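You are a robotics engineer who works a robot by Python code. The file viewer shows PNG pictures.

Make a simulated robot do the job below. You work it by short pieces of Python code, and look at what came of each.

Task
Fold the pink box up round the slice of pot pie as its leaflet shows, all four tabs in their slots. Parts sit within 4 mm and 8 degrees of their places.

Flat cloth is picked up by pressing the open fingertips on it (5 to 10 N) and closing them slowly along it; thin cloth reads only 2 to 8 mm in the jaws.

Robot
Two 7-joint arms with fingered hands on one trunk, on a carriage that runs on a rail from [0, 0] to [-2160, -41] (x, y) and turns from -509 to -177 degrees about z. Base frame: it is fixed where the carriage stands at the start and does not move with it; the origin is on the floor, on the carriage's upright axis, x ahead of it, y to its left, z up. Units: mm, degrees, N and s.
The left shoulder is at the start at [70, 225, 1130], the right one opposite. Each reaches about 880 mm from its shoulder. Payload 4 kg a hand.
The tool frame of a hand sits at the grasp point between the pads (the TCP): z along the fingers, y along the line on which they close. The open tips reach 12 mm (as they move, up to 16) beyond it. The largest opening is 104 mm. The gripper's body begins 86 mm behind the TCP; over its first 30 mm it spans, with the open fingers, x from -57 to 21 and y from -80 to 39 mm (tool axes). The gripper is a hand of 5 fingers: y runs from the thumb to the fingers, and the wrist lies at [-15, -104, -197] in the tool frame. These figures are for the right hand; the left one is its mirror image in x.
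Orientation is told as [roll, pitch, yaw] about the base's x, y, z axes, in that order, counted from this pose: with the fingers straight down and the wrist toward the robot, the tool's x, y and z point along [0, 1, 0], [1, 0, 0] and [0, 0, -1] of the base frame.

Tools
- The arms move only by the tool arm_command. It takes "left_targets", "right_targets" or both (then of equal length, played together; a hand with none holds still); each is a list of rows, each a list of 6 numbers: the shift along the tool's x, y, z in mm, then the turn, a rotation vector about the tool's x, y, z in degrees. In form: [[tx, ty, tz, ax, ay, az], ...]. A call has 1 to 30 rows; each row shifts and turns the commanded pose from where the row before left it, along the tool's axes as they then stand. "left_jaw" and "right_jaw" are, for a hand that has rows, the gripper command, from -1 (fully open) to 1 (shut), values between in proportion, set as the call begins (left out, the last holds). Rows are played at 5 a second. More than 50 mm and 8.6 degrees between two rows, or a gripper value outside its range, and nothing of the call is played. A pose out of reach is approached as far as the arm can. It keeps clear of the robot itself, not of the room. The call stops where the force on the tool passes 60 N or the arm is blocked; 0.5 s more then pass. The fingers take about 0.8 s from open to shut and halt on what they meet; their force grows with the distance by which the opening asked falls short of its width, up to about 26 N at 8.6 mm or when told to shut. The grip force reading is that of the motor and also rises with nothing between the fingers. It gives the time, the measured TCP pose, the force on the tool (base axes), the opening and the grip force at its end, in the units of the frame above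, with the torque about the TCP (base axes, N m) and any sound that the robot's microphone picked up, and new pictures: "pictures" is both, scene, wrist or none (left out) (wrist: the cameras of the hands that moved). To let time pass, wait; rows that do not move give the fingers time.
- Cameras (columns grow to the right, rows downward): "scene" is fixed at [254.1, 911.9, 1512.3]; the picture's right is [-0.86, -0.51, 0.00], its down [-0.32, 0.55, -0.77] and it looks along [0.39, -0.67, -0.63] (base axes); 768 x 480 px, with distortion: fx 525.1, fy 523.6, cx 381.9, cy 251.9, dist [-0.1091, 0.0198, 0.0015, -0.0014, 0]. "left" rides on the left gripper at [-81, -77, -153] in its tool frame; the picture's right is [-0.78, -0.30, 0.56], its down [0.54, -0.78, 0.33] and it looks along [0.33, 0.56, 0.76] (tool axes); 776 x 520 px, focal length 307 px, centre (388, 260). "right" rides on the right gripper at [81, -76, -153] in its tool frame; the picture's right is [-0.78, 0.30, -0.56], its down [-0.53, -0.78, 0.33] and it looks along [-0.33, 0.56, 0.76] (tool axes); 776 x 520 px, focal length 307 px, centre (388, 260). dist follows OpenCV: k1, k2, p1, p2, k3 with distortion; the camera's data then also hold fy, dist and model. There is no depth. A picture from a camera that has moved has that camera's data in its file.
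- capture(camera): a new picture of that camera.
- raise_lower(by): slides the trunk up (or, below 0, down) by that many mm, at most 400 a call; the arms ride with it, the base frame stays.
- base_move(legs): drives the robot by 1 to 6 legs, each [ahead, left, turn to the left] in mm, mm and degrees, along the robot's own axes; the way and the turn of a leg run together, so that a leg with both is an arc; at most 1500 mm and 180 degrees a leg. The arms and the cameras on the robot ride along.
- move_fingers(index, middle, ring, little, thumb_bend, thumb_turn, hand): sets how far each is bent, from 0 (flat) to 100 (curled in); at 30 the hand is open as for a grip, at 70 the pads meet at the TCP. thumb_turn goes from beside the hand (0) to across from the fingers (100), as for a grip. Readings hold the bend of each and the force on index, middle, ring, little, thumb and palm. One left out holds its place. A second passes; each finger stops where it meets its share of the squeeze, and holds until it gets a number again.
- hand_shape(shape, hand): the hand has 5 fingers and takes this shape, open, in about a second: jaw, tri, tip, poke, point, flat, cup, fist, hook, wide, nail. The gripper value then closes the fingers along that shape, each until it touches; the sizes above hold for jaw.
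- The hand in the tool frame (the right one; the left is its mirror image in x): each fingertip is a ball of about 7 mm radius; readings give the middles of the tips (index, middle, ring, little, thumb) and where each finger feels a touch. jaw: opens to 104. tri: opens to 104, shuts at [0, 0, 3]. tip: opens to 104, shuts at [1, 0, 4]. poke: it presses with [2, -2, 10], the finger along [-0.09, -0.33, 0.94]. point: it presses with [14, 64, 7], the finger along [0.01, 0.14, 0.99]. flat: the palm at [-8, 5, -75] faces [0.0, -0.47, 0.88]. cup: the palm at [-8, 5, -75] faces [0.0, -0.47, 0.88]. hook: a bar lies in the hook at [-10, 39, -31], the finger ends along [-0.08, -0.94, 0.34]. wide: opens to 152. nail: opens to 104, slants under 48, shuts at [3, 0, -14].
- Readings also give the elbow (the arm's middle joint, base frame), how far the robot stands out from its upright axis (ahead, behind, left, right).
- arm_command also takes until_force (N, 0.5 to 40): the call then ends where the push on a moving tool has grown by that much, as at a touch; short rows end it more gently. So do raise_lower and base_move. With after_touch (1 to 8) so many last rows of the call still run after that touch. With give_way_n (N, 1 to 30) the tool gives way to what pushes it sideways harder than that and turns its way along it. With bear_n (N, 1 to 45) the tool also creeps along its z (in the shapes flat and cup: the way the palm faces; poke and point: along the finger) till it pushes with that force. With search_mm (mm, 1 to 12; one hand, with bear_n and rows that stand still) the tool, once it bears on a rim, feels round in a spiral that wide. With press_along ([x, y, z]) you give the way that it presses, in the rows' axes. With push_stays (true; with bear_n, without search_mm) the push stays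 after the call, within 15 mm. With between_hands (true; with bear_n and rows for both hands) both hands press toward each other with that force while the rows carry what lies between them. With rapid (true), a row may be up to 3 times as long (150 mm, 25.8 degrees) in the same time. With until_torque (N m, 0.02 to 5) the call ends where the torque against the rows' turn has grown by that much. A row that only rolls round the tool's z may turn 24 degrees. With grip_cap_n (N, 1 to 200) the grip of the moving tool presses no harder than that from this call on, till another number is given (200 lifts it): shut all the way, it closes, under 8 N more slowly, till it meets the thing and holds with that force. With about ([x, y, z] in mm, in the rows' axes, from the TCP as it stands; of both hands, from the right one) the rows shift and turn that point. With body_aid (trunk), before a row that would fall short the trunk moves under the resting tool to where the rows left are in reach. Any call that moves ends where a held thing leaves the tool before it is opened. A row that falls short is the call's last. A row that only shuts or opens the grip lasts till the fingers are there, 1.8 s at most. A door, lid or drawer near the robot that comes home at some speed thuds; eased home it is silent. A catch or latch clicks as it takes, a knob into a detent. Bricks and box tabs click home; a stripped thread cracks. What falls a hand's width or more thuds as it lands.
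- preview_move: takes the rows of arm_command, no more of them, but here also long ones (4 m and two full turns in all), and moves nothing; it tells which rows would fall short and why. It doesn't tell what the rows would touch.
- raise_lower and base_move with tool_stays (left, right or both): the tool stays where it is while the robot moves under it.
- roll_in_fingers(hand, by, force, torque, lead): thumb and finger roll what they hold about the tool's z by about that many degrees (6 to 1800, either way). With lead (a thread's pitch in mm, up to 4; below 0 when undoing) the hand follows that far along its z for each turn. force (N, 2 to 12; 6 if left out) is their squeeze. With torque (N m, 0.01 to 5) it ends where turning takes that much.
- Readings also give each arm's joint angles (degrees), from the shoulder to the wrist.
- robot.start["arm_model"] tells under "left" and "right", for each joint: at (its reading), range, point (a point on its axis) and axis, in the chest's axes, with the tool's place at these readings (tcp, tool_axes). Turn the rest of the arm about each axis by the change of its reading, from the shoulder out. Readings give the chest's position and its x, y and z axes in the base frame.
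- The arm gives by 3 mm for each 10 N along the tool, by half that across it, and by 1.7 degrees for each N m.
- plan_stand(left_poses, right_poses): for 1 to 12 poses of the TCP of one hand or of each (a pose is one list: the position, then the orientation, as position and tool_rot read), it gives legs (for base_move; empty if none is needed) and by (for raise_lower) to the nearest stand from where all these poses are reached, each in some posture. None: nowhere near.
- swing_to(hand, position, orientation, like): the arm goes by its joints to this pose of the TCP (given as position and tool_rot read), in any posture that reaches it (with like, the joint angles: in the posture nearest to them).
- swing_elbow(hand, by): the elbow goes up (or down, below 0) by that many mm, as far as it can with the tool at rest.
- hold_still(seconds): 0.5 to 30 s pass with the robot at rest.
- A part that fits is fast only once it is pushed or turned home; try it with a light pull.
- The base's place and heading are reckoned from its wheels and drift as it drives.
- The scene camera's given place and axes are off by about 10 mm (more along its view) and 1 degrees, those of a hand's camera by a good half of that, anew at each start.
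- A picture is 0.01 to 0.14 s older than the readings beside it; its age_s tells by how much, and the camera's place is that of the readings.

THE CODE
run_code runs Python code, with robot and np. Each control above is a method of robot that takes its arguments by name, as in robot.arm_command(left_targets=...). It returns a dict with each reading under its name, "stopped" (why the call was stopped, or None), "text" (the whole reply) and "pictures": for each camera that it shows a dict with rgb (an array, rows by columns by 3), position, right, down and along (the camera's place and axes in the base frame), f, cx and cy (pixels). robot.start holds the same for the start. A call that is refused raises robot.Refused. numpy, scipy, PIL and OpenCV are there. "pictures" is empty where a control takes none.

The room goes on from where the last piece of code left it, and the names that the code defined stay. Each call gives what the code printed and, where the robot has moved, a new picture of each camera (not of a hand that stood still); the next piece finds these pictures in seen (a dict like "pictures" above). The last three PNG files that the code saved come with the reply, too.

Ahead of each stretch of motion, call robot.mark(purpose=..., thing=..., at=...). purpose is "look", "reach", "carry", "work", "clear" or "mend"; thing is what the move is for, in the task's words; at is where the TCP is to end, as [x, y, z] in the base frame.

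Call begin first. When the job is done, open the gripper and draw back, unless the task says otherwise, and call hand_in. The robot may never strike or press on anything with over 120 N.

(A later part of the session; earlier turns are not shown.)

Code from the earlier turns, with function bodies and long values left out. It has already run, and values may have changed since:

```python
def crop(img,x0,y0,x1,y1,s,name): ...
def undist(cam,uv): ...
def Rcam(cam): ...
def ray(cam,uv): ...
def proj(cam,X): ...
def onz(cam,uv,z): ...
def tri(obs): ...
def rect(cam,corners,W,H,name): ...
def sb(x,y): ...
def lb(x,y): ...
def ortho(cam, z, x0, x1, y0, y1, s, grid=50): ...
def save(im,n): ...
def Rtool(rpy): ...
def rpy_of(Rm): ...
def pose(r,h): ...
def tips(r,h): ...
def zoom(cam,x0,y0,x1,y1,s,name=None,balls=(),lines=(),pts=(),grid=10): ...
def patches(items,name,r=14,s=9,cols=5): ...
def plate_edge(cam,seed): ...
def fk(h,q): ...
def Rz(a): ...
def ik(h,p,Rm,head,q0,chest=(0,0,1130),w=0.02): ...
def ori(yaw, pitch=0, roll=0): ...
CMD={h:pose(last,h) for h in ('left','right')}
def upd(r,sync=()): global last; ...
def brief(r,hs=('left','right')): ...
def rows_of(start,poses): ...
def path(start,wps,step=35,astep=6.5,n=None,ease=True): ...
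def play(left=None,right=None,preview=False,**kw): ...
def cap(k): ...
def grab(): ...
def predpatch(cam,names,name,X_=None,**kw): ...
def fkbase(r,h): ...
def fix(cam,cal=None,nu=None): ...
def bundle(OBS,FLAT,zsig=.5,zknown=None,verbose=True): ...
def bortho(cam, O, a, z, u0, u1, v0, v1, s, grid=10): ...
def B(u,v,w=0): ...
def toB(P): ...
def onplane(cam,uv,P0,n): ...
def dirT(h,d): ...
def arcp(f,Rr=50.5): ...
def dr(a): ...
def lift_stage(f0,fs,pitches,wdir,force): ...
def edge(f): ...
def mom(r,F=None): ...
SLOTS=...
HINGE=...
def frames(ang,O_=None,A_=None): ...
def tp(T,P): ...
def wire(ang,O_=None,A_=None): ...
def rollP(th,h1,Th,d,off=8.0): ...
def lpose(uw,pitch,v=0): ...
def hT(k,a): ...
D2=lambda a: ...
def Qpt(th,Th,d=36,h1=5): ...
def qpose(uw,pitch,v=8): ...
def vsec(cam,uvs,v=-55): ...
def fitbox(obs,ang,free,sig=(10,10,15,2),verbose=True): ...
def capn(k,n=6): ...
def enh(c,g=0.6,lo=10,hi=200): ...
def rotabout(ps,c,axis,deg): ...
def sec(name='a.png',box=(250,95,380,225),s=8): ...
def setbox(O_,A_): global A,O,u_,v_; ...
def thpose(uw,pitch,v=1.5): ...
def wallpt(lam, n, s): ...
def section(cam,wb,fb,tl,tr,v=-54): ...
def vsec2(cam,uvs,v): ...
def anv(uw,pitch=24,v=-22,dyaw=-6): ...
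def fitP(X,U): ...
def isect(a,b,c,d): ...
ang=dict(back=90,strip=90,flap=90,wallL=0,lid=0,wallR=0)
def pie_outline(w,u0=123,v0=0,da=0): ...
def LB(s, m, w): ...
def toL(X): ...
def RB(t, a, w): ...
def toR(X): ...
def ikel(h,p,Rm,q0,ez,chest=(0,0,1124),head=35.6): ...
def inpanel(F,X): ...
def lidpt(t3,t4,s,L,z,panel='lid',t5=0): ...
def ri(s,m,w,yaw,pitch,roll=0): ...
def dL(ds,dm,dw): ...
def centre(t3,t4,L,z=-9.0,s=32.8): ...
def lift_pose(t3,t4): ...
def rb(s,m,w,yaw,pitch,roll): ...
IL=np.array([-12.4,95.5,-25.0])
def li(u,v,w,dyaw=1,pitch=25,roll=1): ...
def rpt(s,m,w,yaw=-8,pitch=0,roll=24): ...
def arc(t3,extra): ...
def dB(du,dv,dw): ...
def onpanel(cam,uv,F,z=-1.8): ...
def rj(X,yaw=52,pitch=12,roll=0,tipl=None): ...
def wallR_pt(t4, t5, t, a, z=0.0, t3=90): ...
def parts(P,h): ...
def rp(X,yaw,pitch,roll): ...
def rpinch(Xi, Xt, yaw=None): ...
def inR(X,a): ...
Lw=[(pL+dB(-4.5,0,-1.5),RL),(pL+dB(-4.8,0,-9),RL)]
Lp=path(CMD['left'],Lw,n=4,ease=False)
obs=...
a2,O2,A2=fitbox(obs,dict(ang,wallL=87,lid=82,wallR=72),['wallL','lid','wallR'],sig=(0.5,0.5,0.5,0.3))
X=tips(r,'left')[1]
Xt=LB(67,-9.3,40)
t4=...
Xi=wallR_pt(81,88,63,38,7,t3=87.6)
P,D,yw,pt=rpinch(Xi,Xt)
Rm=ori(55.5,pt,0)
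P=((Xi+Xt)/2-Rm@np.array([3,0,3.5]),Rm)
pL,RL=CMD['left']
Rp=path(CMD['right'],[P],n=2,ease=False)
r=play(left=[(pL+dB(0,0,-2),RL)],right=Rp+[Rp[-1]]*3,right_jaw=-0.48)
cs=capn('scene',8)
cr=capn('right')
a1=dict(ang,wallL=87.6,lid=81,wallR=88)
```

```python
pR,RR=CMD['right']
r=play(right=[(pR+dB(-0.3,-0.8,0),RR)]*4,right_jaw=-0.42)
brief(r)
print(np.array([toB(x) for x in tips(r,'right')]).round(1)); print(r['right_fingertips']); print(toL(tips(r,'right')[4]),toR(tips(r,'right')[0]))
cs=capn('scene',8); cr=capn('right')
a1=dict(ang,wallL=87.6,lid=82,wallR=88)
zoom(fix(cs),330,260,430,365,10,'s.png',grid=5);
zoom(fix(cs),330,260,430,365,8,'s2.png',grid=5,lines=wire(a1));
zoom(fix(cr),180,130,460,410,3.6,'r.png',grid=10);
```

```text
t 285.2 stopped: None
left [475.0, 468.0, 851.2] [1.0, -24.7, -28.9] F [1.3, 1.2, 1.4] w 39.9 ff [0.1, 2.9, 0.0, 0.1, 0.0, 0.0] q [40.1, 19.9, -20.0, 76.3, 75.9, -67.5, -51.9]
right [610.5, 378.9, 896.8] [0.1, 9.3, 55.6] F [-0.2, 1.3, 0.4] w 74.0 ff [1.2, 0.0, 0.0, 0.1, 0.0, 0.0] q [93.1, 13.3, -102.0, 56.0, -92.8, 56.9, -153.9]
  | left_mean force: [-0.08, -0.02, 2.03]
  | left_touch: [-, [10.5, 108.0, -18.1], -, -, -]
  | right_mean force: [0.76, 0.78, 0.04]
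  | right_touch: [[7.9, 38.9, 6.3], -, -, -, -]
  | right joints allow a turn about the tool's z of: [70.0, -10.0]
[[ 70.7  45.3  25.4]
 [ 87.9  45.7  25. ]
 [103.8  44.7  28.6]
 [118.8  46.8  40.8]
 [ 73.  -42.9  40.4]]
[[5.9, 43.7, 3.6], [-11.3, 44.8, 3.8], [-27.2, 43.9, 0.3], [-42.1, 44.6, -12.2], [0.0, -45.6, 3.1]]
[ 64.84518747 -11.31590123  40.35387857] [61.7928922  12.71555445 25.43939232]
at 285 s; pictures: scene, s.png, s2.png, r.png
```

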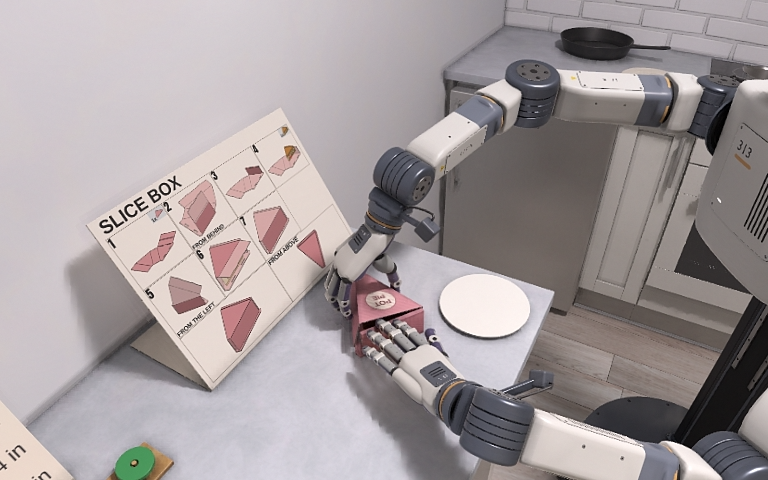

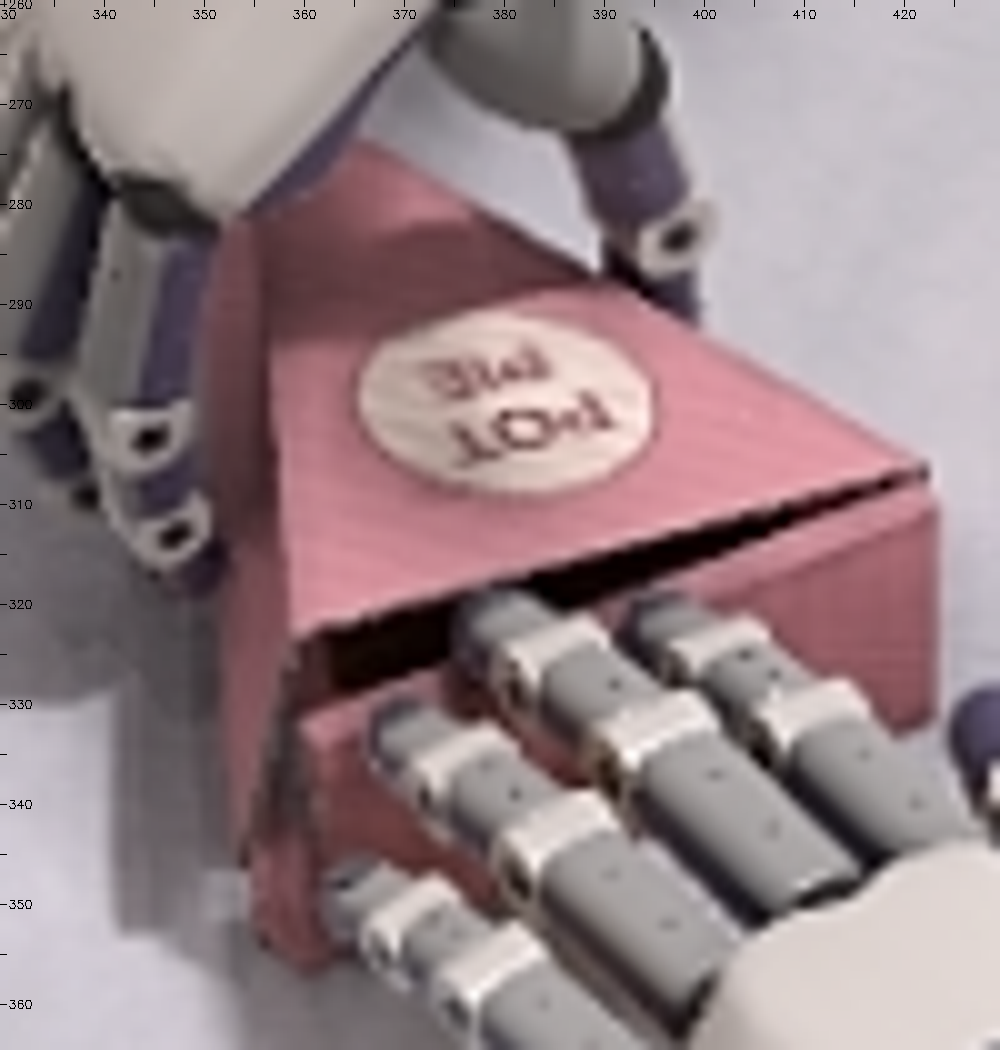

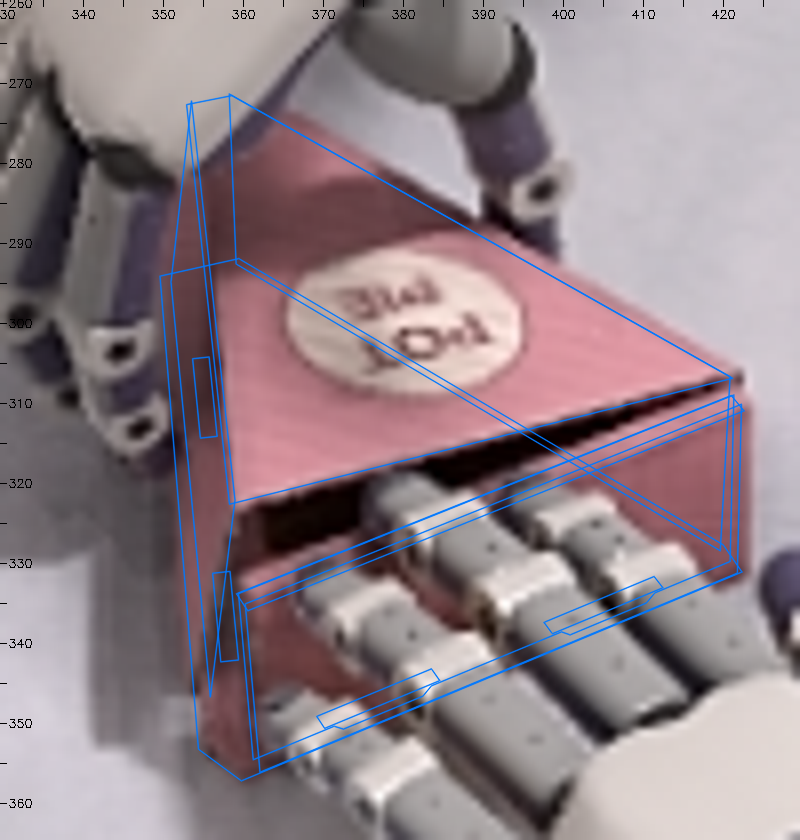

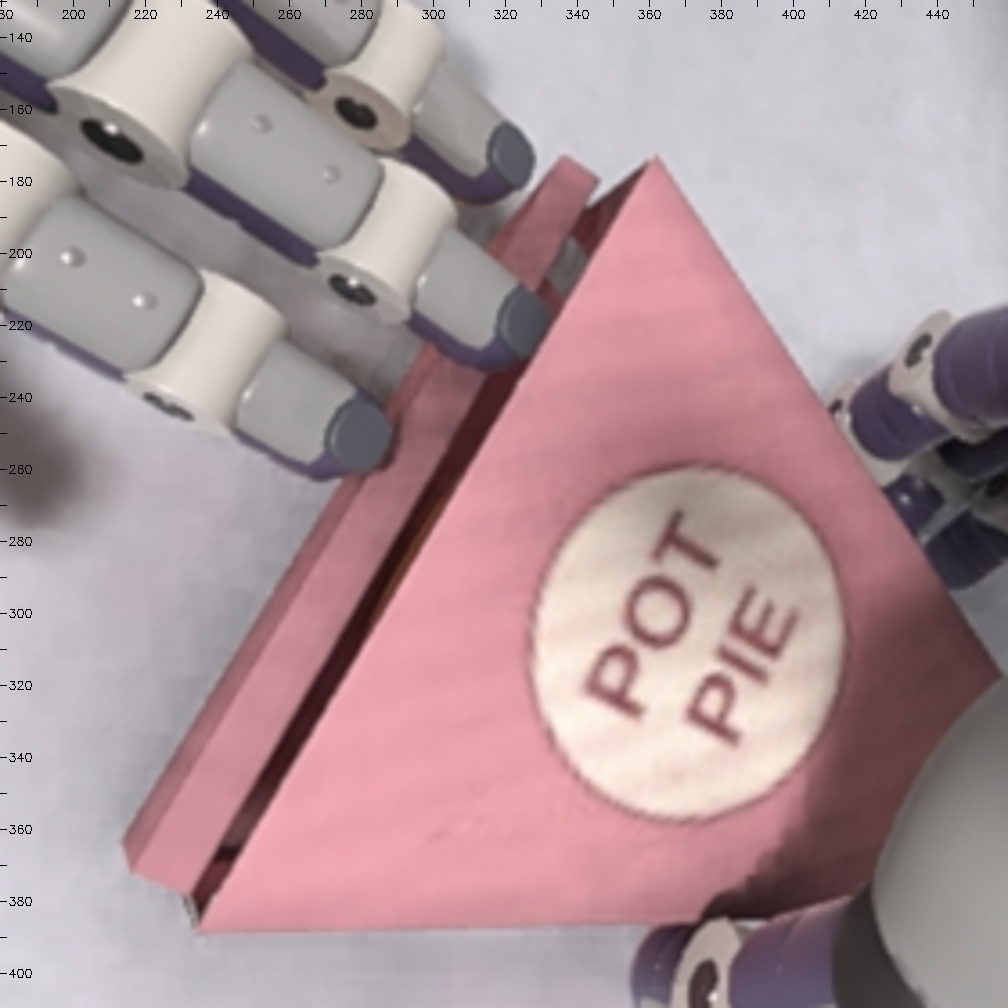

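```python
obs=[(cs,(422,306.6),'lid',(26.5,-102.1,-0.9)),(cs,(359.6,323),'lid',(103,-184,-0.9)),(cs,(353.6,346),'wallR',(147.3,-205.5,-0.9)),
     (cs,(360,357.3),'floor',(0,59.5)),(cs,(355,353.8),'floor',(11.5,63.5)),
     (cr,(234.7,389),'lid',(26.5,-102.1,-1.8)),(cr,(362,173),'lid',(103,-184,-1.8)),(cr,(213.5,364.5),'floor',(-0.9,-56)),(cr,(216.5,371),'strip',(-49.5,-54,-1.8)),(cr,(336,173),'strip',(-49.5,54,-1.8))]
a2,O2,A2=fitbox(obs,dict(ang,wallL=87,lid=82,wallR=84),['wallL','lid','wallR'],sig=(1,1,1,0.3))
print([inR(x,a2).round(1) for x in tips(r,'right')[:4]], toL(tips(r,'right')[4]))
t4=a2['lid']
for t4_ in (t4,85,87,88,90):
    print(round(t4_,1),[toR(wallR_pt(t4_,a2['wallR'],t,a,0.9,t3=a2['wallL'])).round(1) for t,a in ((25,51),(109,51),(138,49.5))])
print(SLOTS, [toR(tp(frames(a2)['floor'],s)[i]).round(1) for s in SLOTS[-2:] for i in range(4)])
print(HINGE)
zoom(fix(cs),330,260,430,365,10,'s2.png',grid=5,lines=wire(a2,O2,A2));
zoom(fix(cr),180,130,460,410,3.6,'r.png',grid=10,lines=wire(a2,O2,A2));
```

```text
{'back': 90.0, 'strip': 90.0, 'flap': 90.0, 'wallL': 87.6, 'lid': 83.4, 'wallR': 83.7} [545.6 415.6 860.8] -32.53 res [[-0.4, -0.4], [-1.2, -0.1], [-0.0, 0.9], [-0.1, -0.7], [-0.4, -1.2], [-0.1, 0.3], [0.1, -0.2], [-2.0, -0.2], [1.3, -0.4], [-1.4, 0.2]]
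[array([63. , 35.2,  8. ]), array([78.9, 35.4, 14.6]), array([93.5, 31.5, 20.5]), array([105.4,  19.9,  30.7])] [ 64.84518747 -11.31590123  40.35387857]
83.4 [array([22.3,  9.2, 12.6]), array([105.8,   9.5,   3.7]), array([134.8,   9.3,   2. ])]
85 [array([23. ,  8.4,  9.9]), array([106.6,   8.6,   2.5]), array([135.7,   8.3,   1.5])]
87 [array([23.9,  7.4,  6.5]), array([107.8,   7.4,   1.1]), array([136.8,   7.1,   0.8])]
88 [array([24.4,  6.9,  4.8]), array([108.3,   6.8,   0.5]), array([137.4,   6.5,   0.5])]
90 [array([25.5,  5.7,  1.6]), array([109.5,   5.5,  -0.8]), array([138.5,   5.3,  -0.1])]
[[(4.2, -39), (7.8, -39), (7.8, -13), (4.2, -13), (4.2, -39)], [(4.2, 39), (7.8, 39), (7.8, 13), (4.2, 13), (4.2, 39)], [(29, 46.3), (52, 37.3), (53.3, 40.7), (30.3, 49.7), (29, 46.3)], [(89, 22.8), (112, 13.9), (113.3, 17.3), (90.3, 26.2), (89, 22.8)]] [array([22.6, -1.6,  0. ]), array([47.3, -1.6,  0. ]), array([47.3,  2.1,  0. ]), array([22.6,  2.1,  0. ]), array([87.1, -1.6,  0. ]), array([111.7,  -1.5,   0. ]), array([111.7,   2.2,   0. ]), array([87. ,  2.1,  0. ])]
{'back': ((0, -55), (0, 55)), 'strip': ((-49.5, -55), (-49.5, 55)), 'flap': ((-54.5, -55), (-54.5, 55)), 'wallL': ((137.5, -5.5), (8.5, -56)), 'lid': ((155.5, -51.6), (26.5, -102.1)), 'wallR': ((163, -59.5), (103, -184))}
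at 285 s; pictures: s2.png, r.png
```

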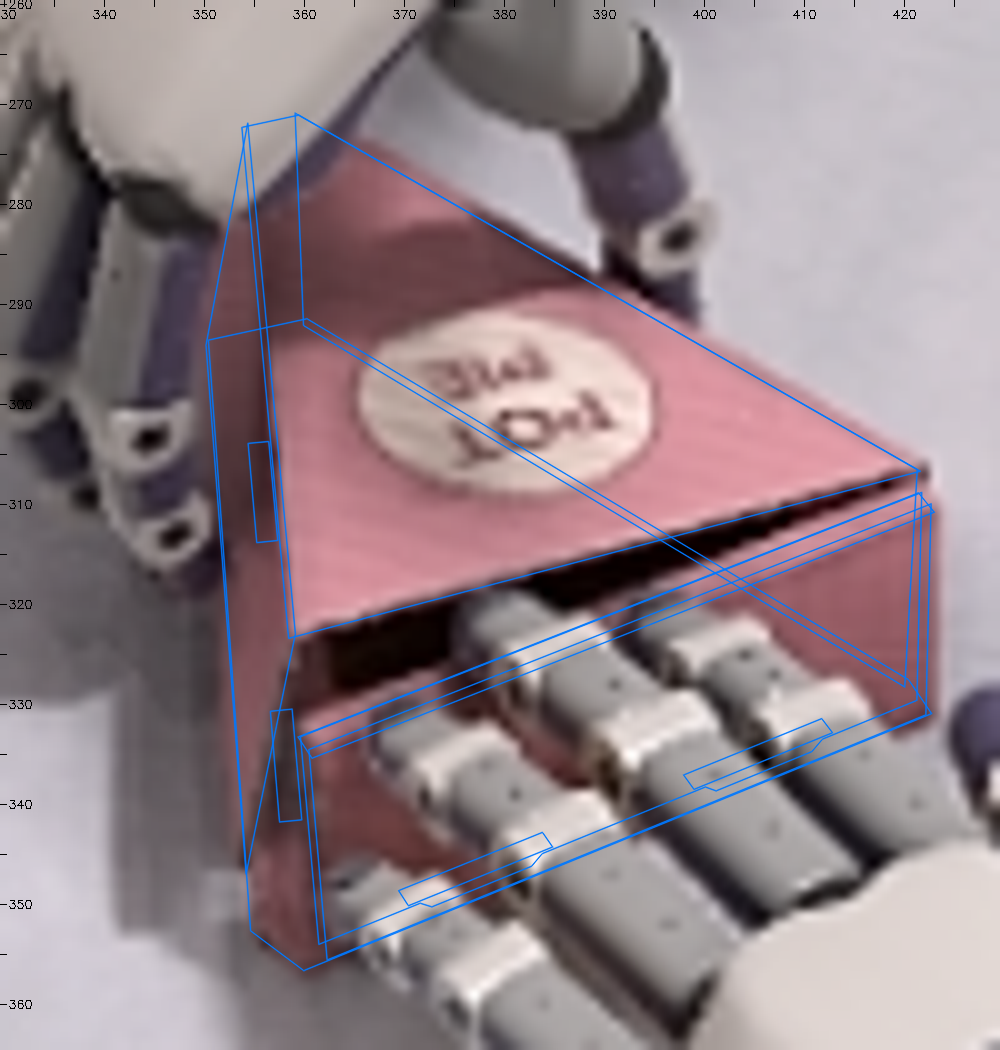

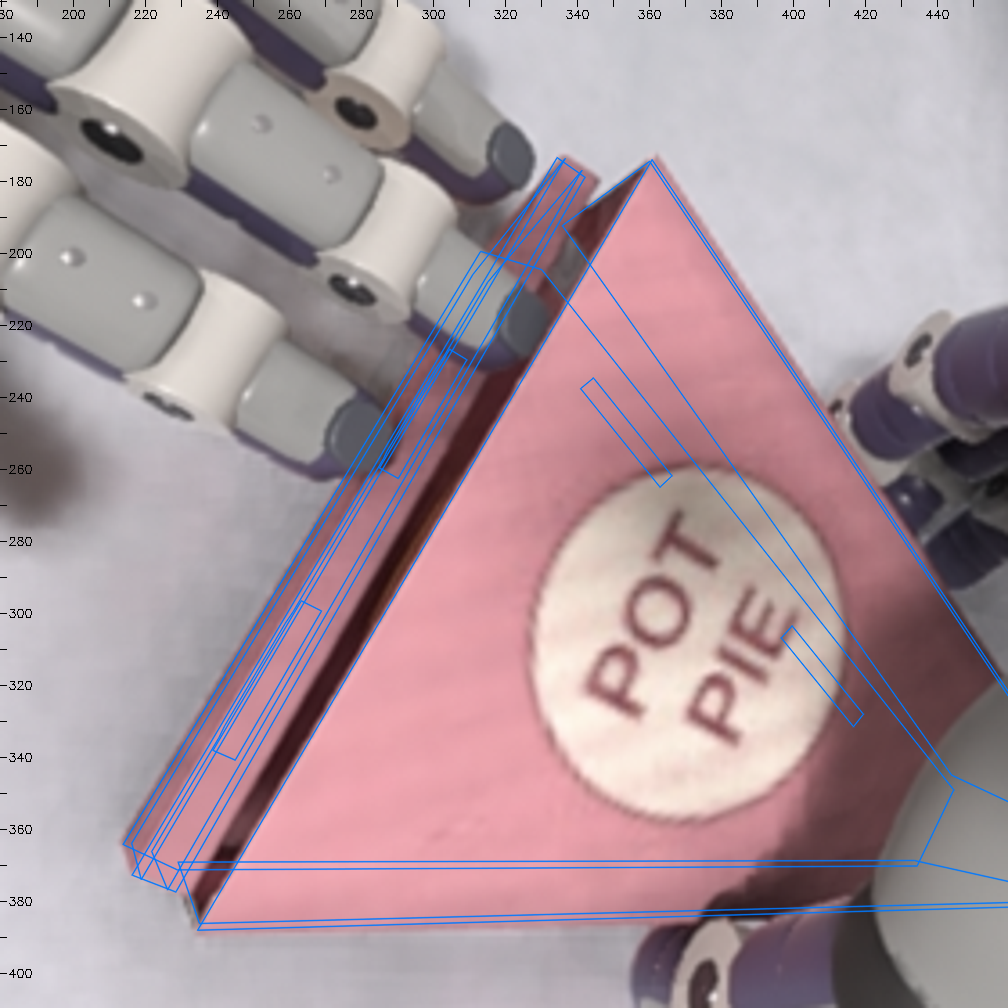

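```python
setbox(O2,A2)
pR,RR=CMD['right']
r=play(right=[(pR+dB(0,0,0.5),RR)]*4,right_jaw=-0.33)
brief(r)
print(np.array([toB(x) for x in tips(r,'right')]).round(1)); print(r['right_fingertips']); print(toL(tips(r,'right')[4]),toR(tips(r,'right')[0]))
cs=capn('scene',8); cr=capn('right')
a1=dict(ang,wallL=87.6,lid=83,wallR=90)
zoom(fix(cs),330,260,430,365,10,'s.png',grid=5);
zoom(fix(cs),330,260,430,365,8,'s2.png',grid=5,lines=wire(a1));
zoom(fix(cr),180,130,460,410,3.6,'r.png',grid=10);
```

```text
t 286.9 stopped: None
left [475.0, 468.1, 851.3] [1.0, -24.8, -28.7] F [0.1, 0.8, 2.3] w 39.9 ff [0.0, 2.5, 0.1, 0.0, 0.0, 0.0] q [40.0, 20.0, -19.9, 76.3, 75.9, -67.4, -51.8]
right [610.9, 378.9, 897.2] [0.1, 9.3, 55.6] F [0.9, -0.9, -0.1] w 63.0 ff [1.2, 0.0, 0.1, 0.0, 1.7, 0.0] q [93.1, 13.3, -101.9, 55.9, -92.7, 56.9, -154.1]
  | left_mean force: [-0.4, 1.01, 1.93]
  | left_touch: [-, [11.2, 106.8, -17.2], -, -, -]
  | right_mean force: [1.11, -1.39, 0.22]
  | right_touch: [[7.5, 34.8, 5.2], -, -, -, [2.7, -33.2, -0.5]]
  | right joints allow a turn about the tool's z of: [70.0, -10.0]
[[ 70.4  43.1  26. ]
 [ 86.6  40.7  27.3]
 [102.3  37.6  31.2]
 [118.2  39.5  43.6]
 [ 75.  -35.3  40.2]]
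[[5.6, 40.0, 4.0], [-10.6, 37.9, 3.0], [-26.4, 34.8, -0.4], [-42.2, 35.1, -13.1], [-1.5, -39.5, 2.7]]
[69.45742707 -4.97868385 40.16108622] [62.37866026 10.58835924 26.04290092]
at 287 s; pictures: scene, right, s.png, s2.png, r.png
```

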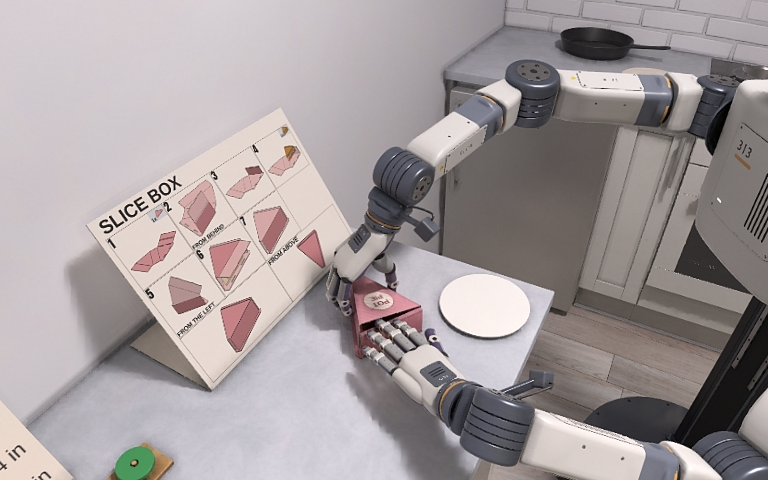

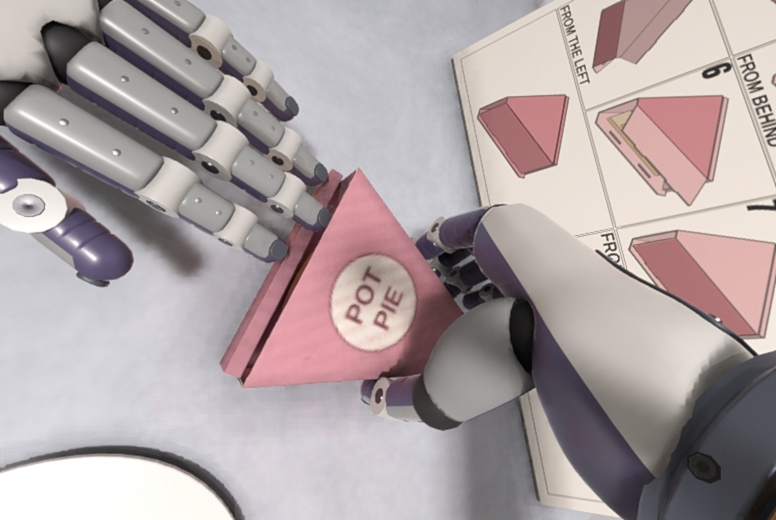

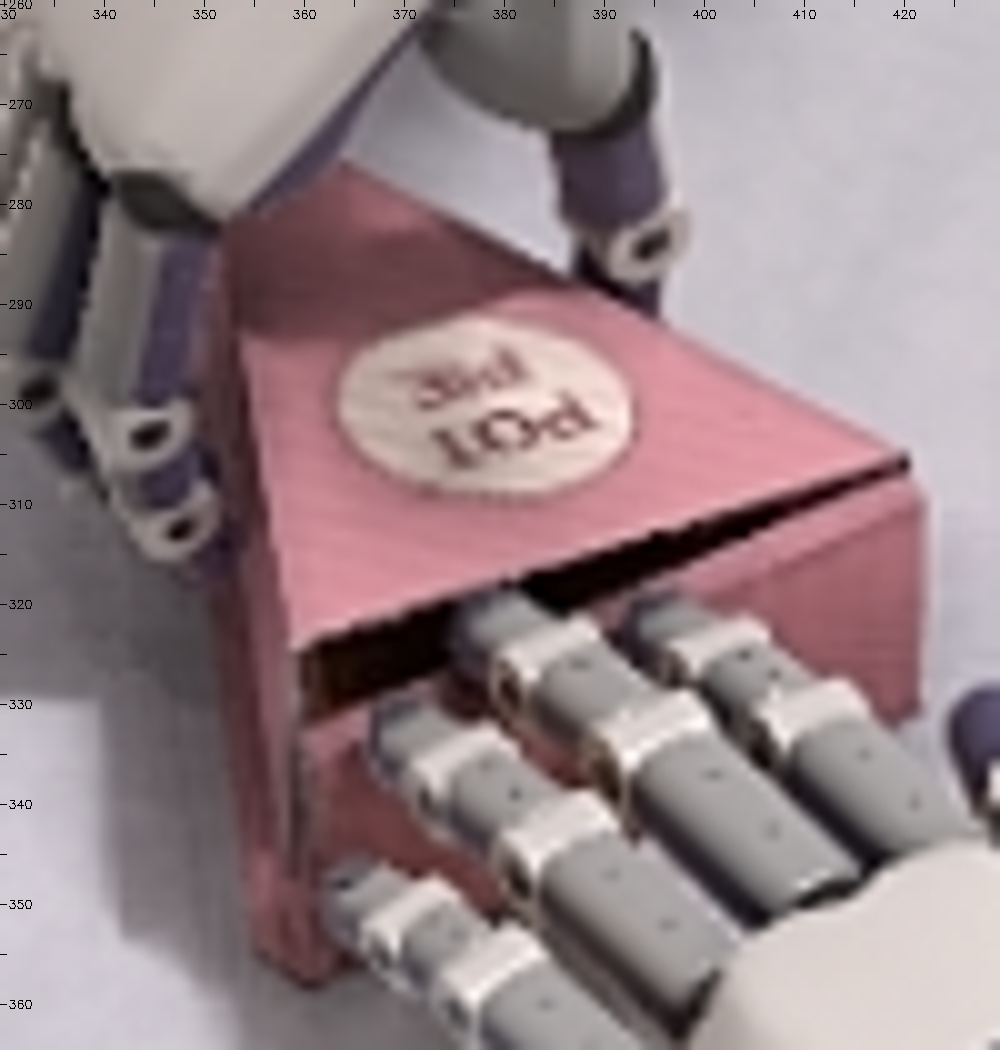

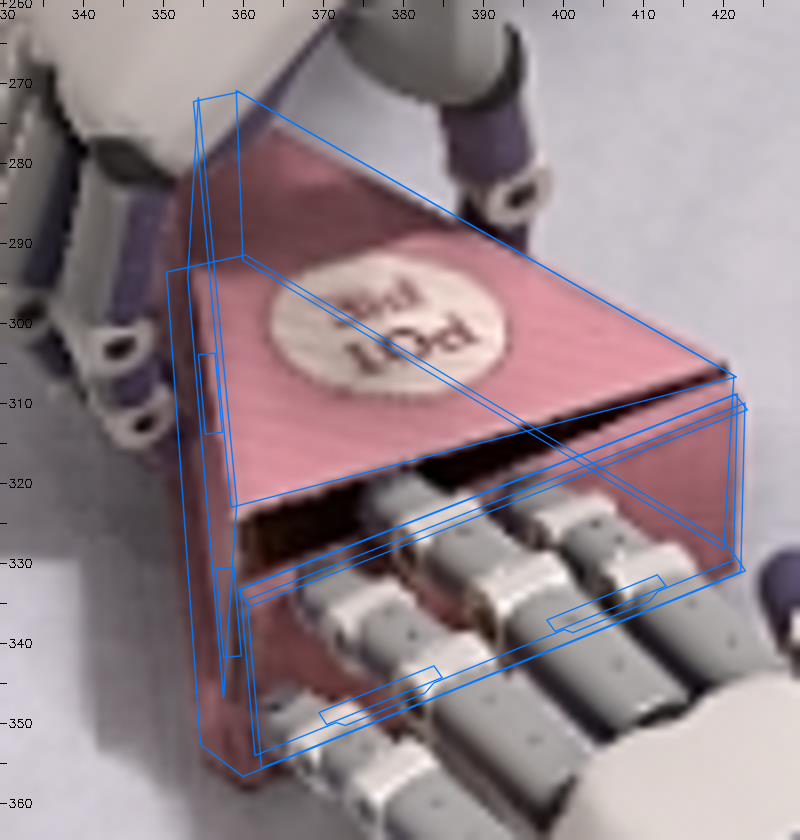

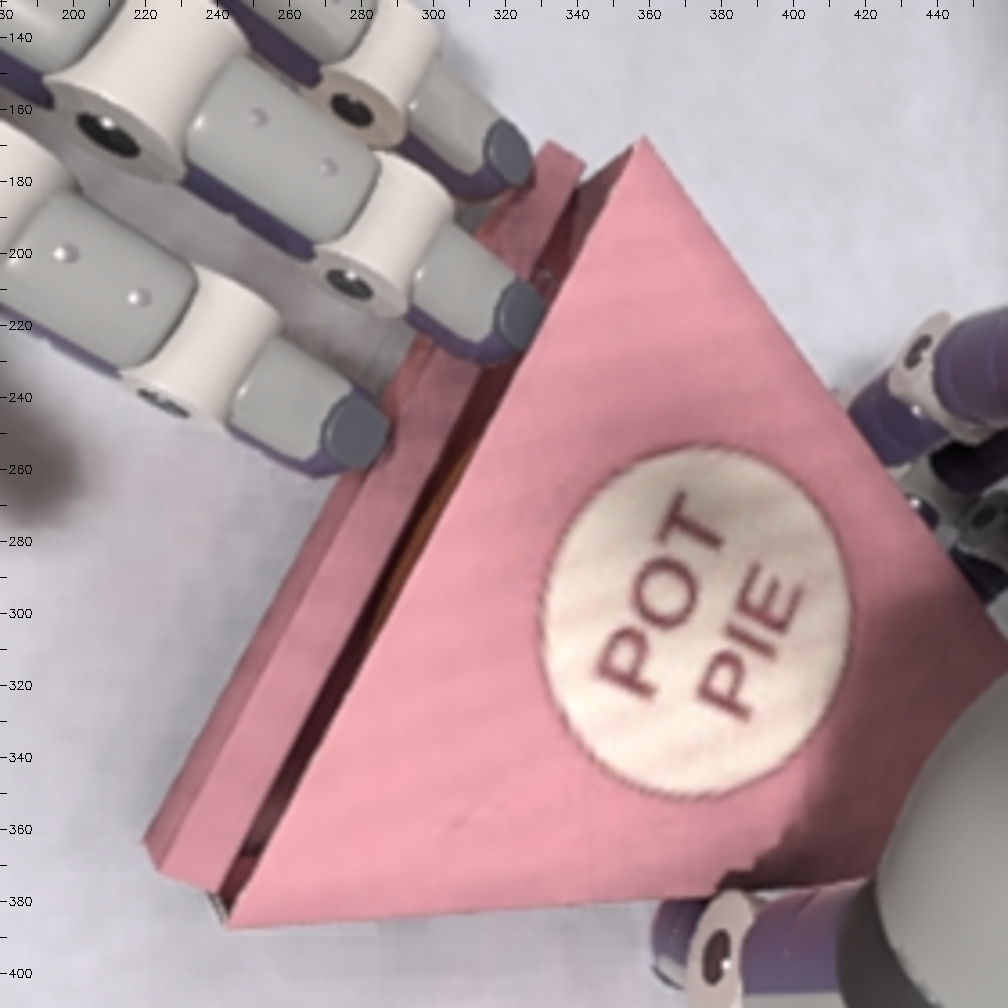

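```python
obs=[(cs,(420.2,305.7),'lid',(26.5,-102.1,-0.9)),(cs,(359.3,324),'lid',(103,-184,-0.9)),(cs,(359.2,348),'wallR',(147.3,-205.5,-0.9)),
     (cs,(360.7,358.5),'floor',(0,59.5)),(cs,(355.3,355),'floor',(11.5,63.5)),
     (cr,(243.5,387.3),'lid',(26.5,-102.1,-1.8)),(cr,(358.3,167.5),'lid',(103,-184,-1.8)),(cr,(219.3,364.5),'floor',(-0.9,-56)),(cr,(224.5,371),'strip',(-49.5,-54,-1.8)),(cr,(331,169),'strip',(-49.5,54,-1.8))]
a2,O2,A2=fitbox(obs,dict(ang,wallL=87,lid=83,wallR=93),['wallL','lid','wallR'],sig=(4,4,6,0.3))
setbox(O2,A2)
print([inR(x,a2).round(1) for x in tips(r,'right')[:4]], toL(tips(r,'right')[4]),toR(tips(r,'right')[0]))
t4=a2['lid']
for t4_ in (t4,85,87,88,90):
    print(round(t4_,1),[toR(wallR_pt(t4_,a2['wallR'],t,a,0.9,t3=a2['wallL'])).round(1) for t,a in ((25,51),(109,51),(138,49.5))])
print(np.array([toB(x) for x in tips(r,'left')]).round(1))
zoom(fix(cs),340,300,385,365,16,'s.png',grid=5);
zoom(fix(cs),330,260,430,365,10,'s2.png',grid=5,lines=wire(a2,O2,A2));
zoom(fix(cr),180,130,460,410,3.6,'r.png',grid=10,lines=wire(a2,O2,A2));
```

```text
{'back': 90.0, 'strip': 90.0, 'flap': 90.0, 'wallL': 87.9, 'lid': 82.9, 'wallR': 94.3} [546.4 416.3 860.7] -29.5 res [[-0.5, -0.4], [-1.1, 0.2], [0.0, 0.2], [-0.5, -0.5], [-0.8, -0.8], [-0.3, 0.3], [0.1, -0.2], [-1.8, 0.2], [1.1, -0.2], [-0.7, 0.2]]
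[array([67.1, 32.2,  8.3]), array([82.9, 29.3, 11.1]), array([98.3, 23.9, 13.4]), array([111.4,  10.2,  20.6])] [65.51127494 -8.62544159 40.17511419] [65.77286863  6.86584856 26.05692889]
82.9 [array([21.9,  0.1, 11.7]), array([105.4,   0.4,   2.6]), array([134.4,   0.5,   0.9])]
85 [array([22.9, -0.9,  8.4]), array([106.6,  -0.8,   1.3]), array([135.6,  -0.8,   0.4])]
87 [array([23.9, -2. ,  5.3]), array([107.7,  -2. ,   0.2]), array([136.7,  -2. ,  -0. ])]
88 [array([24.4, -2.5,  3.8]), array([108.3,  -2.6,  -0.3]), array([137.3,  -2.6,  -0.2])]
90 [array([25.5, -3.7,  0.7]), array([109.4,  -3.9,  -1.4]), array([138.5,  -3.9,  -0.6])]
[[-10.6  -1.2  53.6]
 [  1.6  22.1  56. ]
 [ -9.1  44.3  53.8]
 [-36.1  65.2  56.9]
 [-55.7 -32.2  55.9]]
at 287 s; pictures: s.png, s2.png, r.png
```

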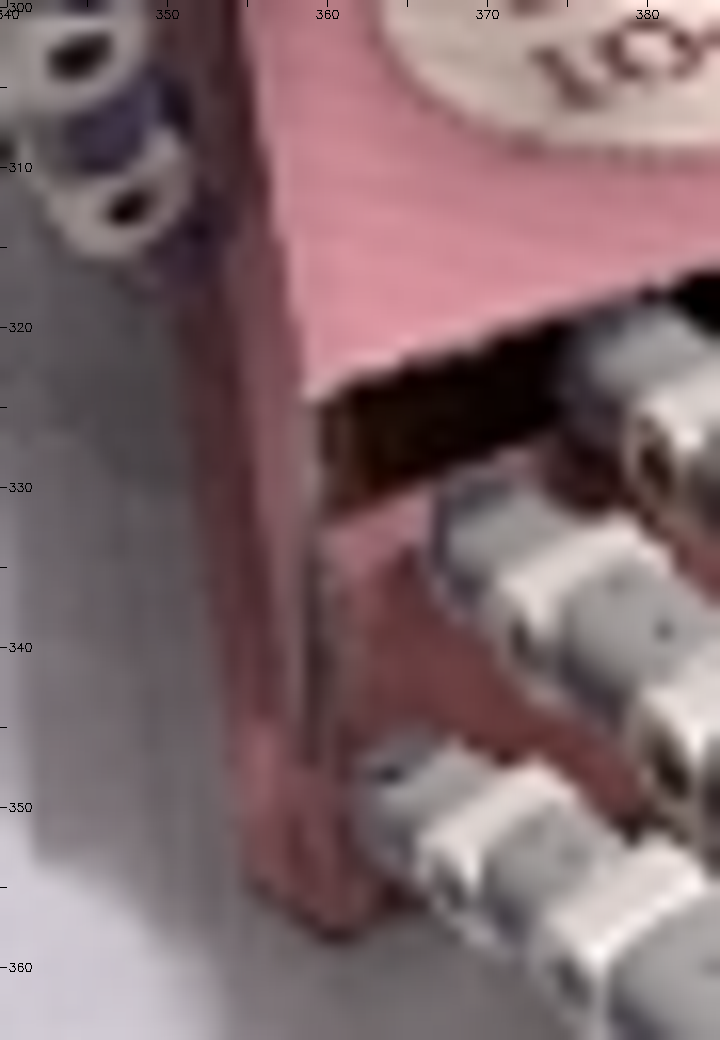

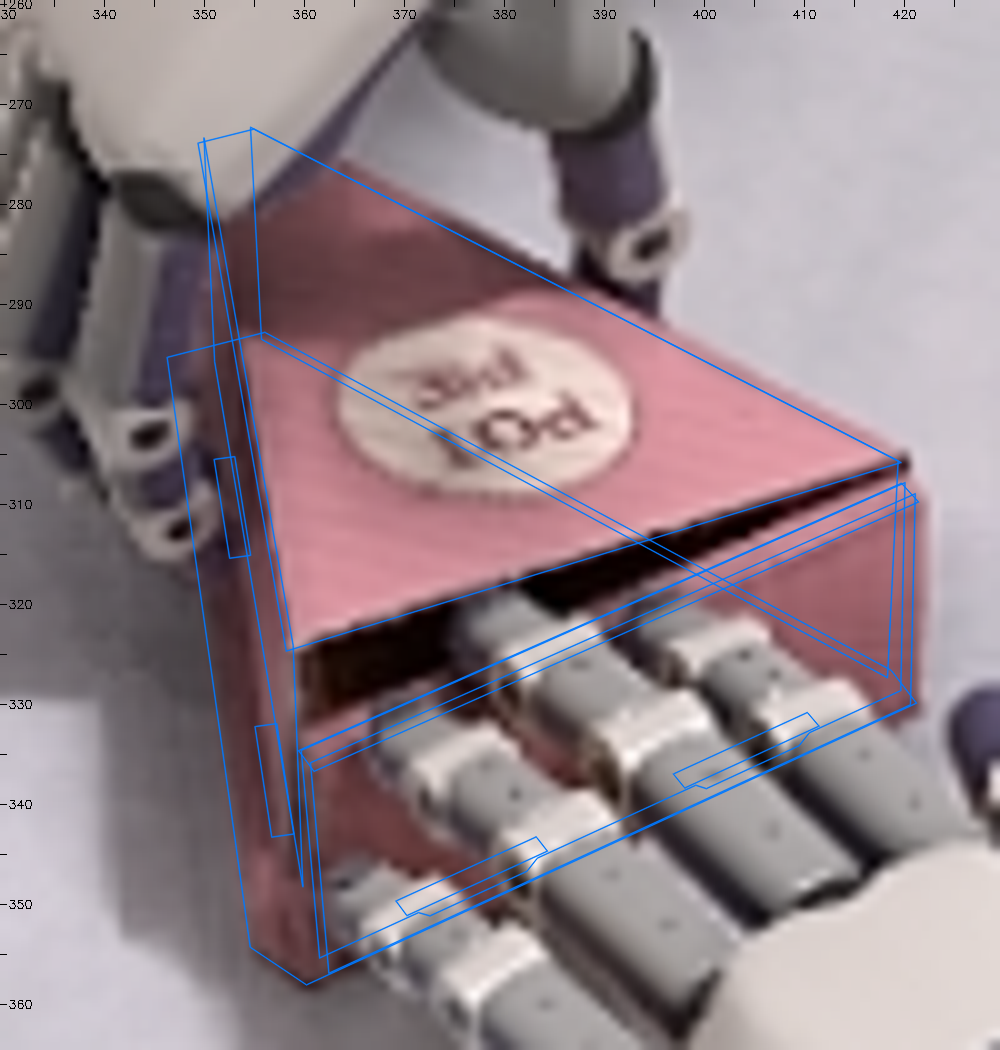

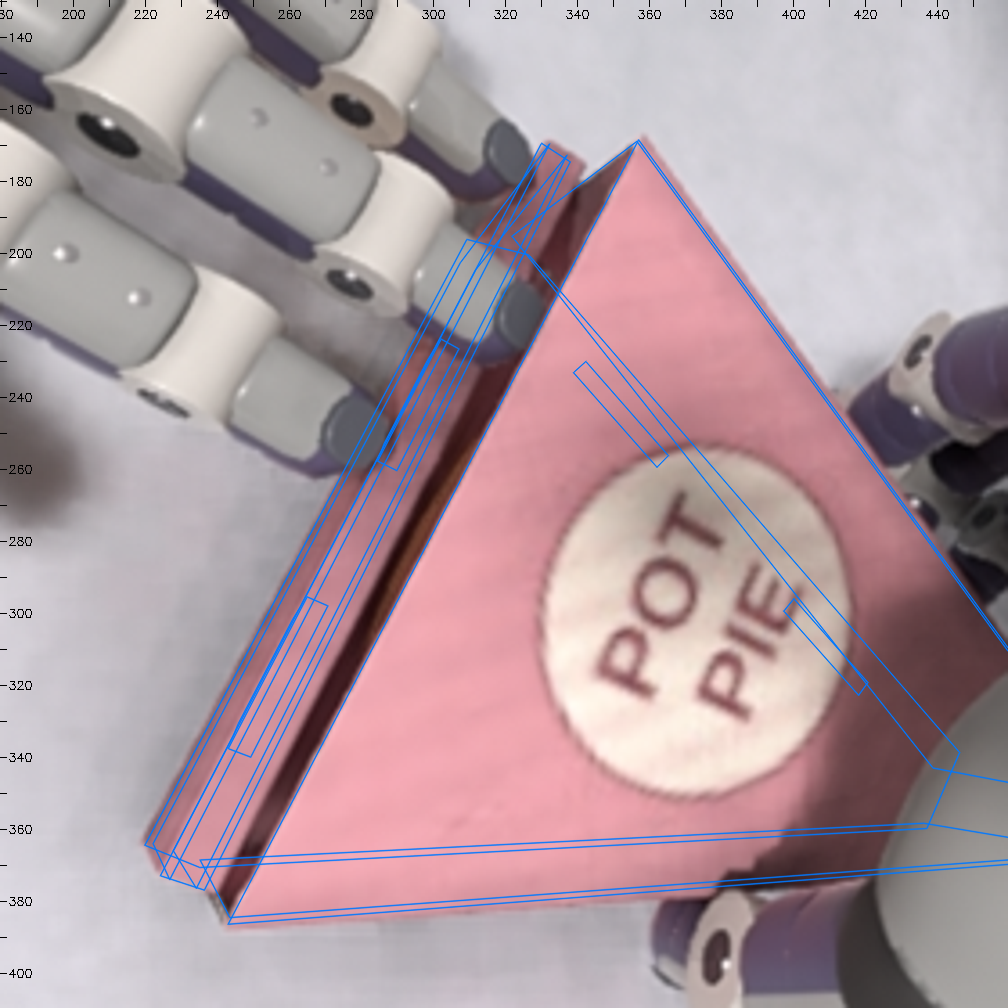

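```python
pL,RL=CMD['left']; print(toB(pL+RL@IL))
Lw=[(pL+dB(-0.3,0,5.5),RL),(pL+dB(-3,0,11),RL),(pL+dB(-2,0,22),RL),(pL+dB(14,1,25),RL),(pL+dB(29,2,22),RL)]
Lp=[Lw[0],Lw[1]]+path(Lw[1],Lw[2:],n=5,ease=False)
robot.mark(purpose='reach',thing="pink box's lid",at=Lw[-1][0].round(0).tolist())
r=play(left=Lp+[Lp[-1]])
brief(r)
print(np.array([toB(x) for x in tips(r,'left')]).round(1))
print(r['right_fingertips']); print(toL(tips(r,'right')[4]),toR(tips(r,'right')[0]))
cs=capn('scene',8); cr=capn('right')
zoom(fix(cs),330,260,430,365,10,'s.png',grid=5);
zoom(fix(cs),330,260,430,365,8,'s2.png',grid=5,lines=wire(a2));
zoom(fix(cr),180,130,460,410,3.6,'r.png',grid=10,lines=wire(a2));
```

```text
[-11.11112073  -1.96184159  52.76323075]
t 288.7 stopped: None
left [501.5, 454.5, 874.5] [0.9, -24.3, -28.8] F [-0.2, 0.4, -0.2] w 39.9 ff [0.1, 0.1, 0.0, 0.1, 0.1, 0.0] q [44.4, 17.2, -21.9, 74.0, 73.6, -67.5, -48.9]
right [611.0, 379.1, 897.0] [0.1, 9.4, 55.6] F [1.3, 0.0, 0.0] w 63.7 ff [1.0, 0.0, 0.1, 0.0, 0.8, 0.1] q [93.1, 13.2, -102.0, 55.9, -92.8, 57.0, -154.0]
  | right_touch: [[8.1, 36.0, 5.2], -, -, -, [2.3, -34.4, -0.2]]
  | left joints allow a turn about the tool's z of: [70.0, -160.0]
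[[ 19.7  -0.1  76.2]
 [ 30.5  22.4  74.5]
 [ 21.3  45.5  76.3]
 [ -5.7  66.4  79.5]
 [-25.5 -31.   78.9]]
[[5.0, 41.5, 4.5], [-10.4, 38.8, 3.1], [-26.4, 34.8, -0.4], [-42.2, 35.1, -13.1], [0.2, -40.4, 3.3]]
[63.62338233 -8.53803111 39.60188329] [65.86380463  8.56271164 25.04986728]
at 289 s; pictures: scene, left, s.png, s2.png, r.png
```

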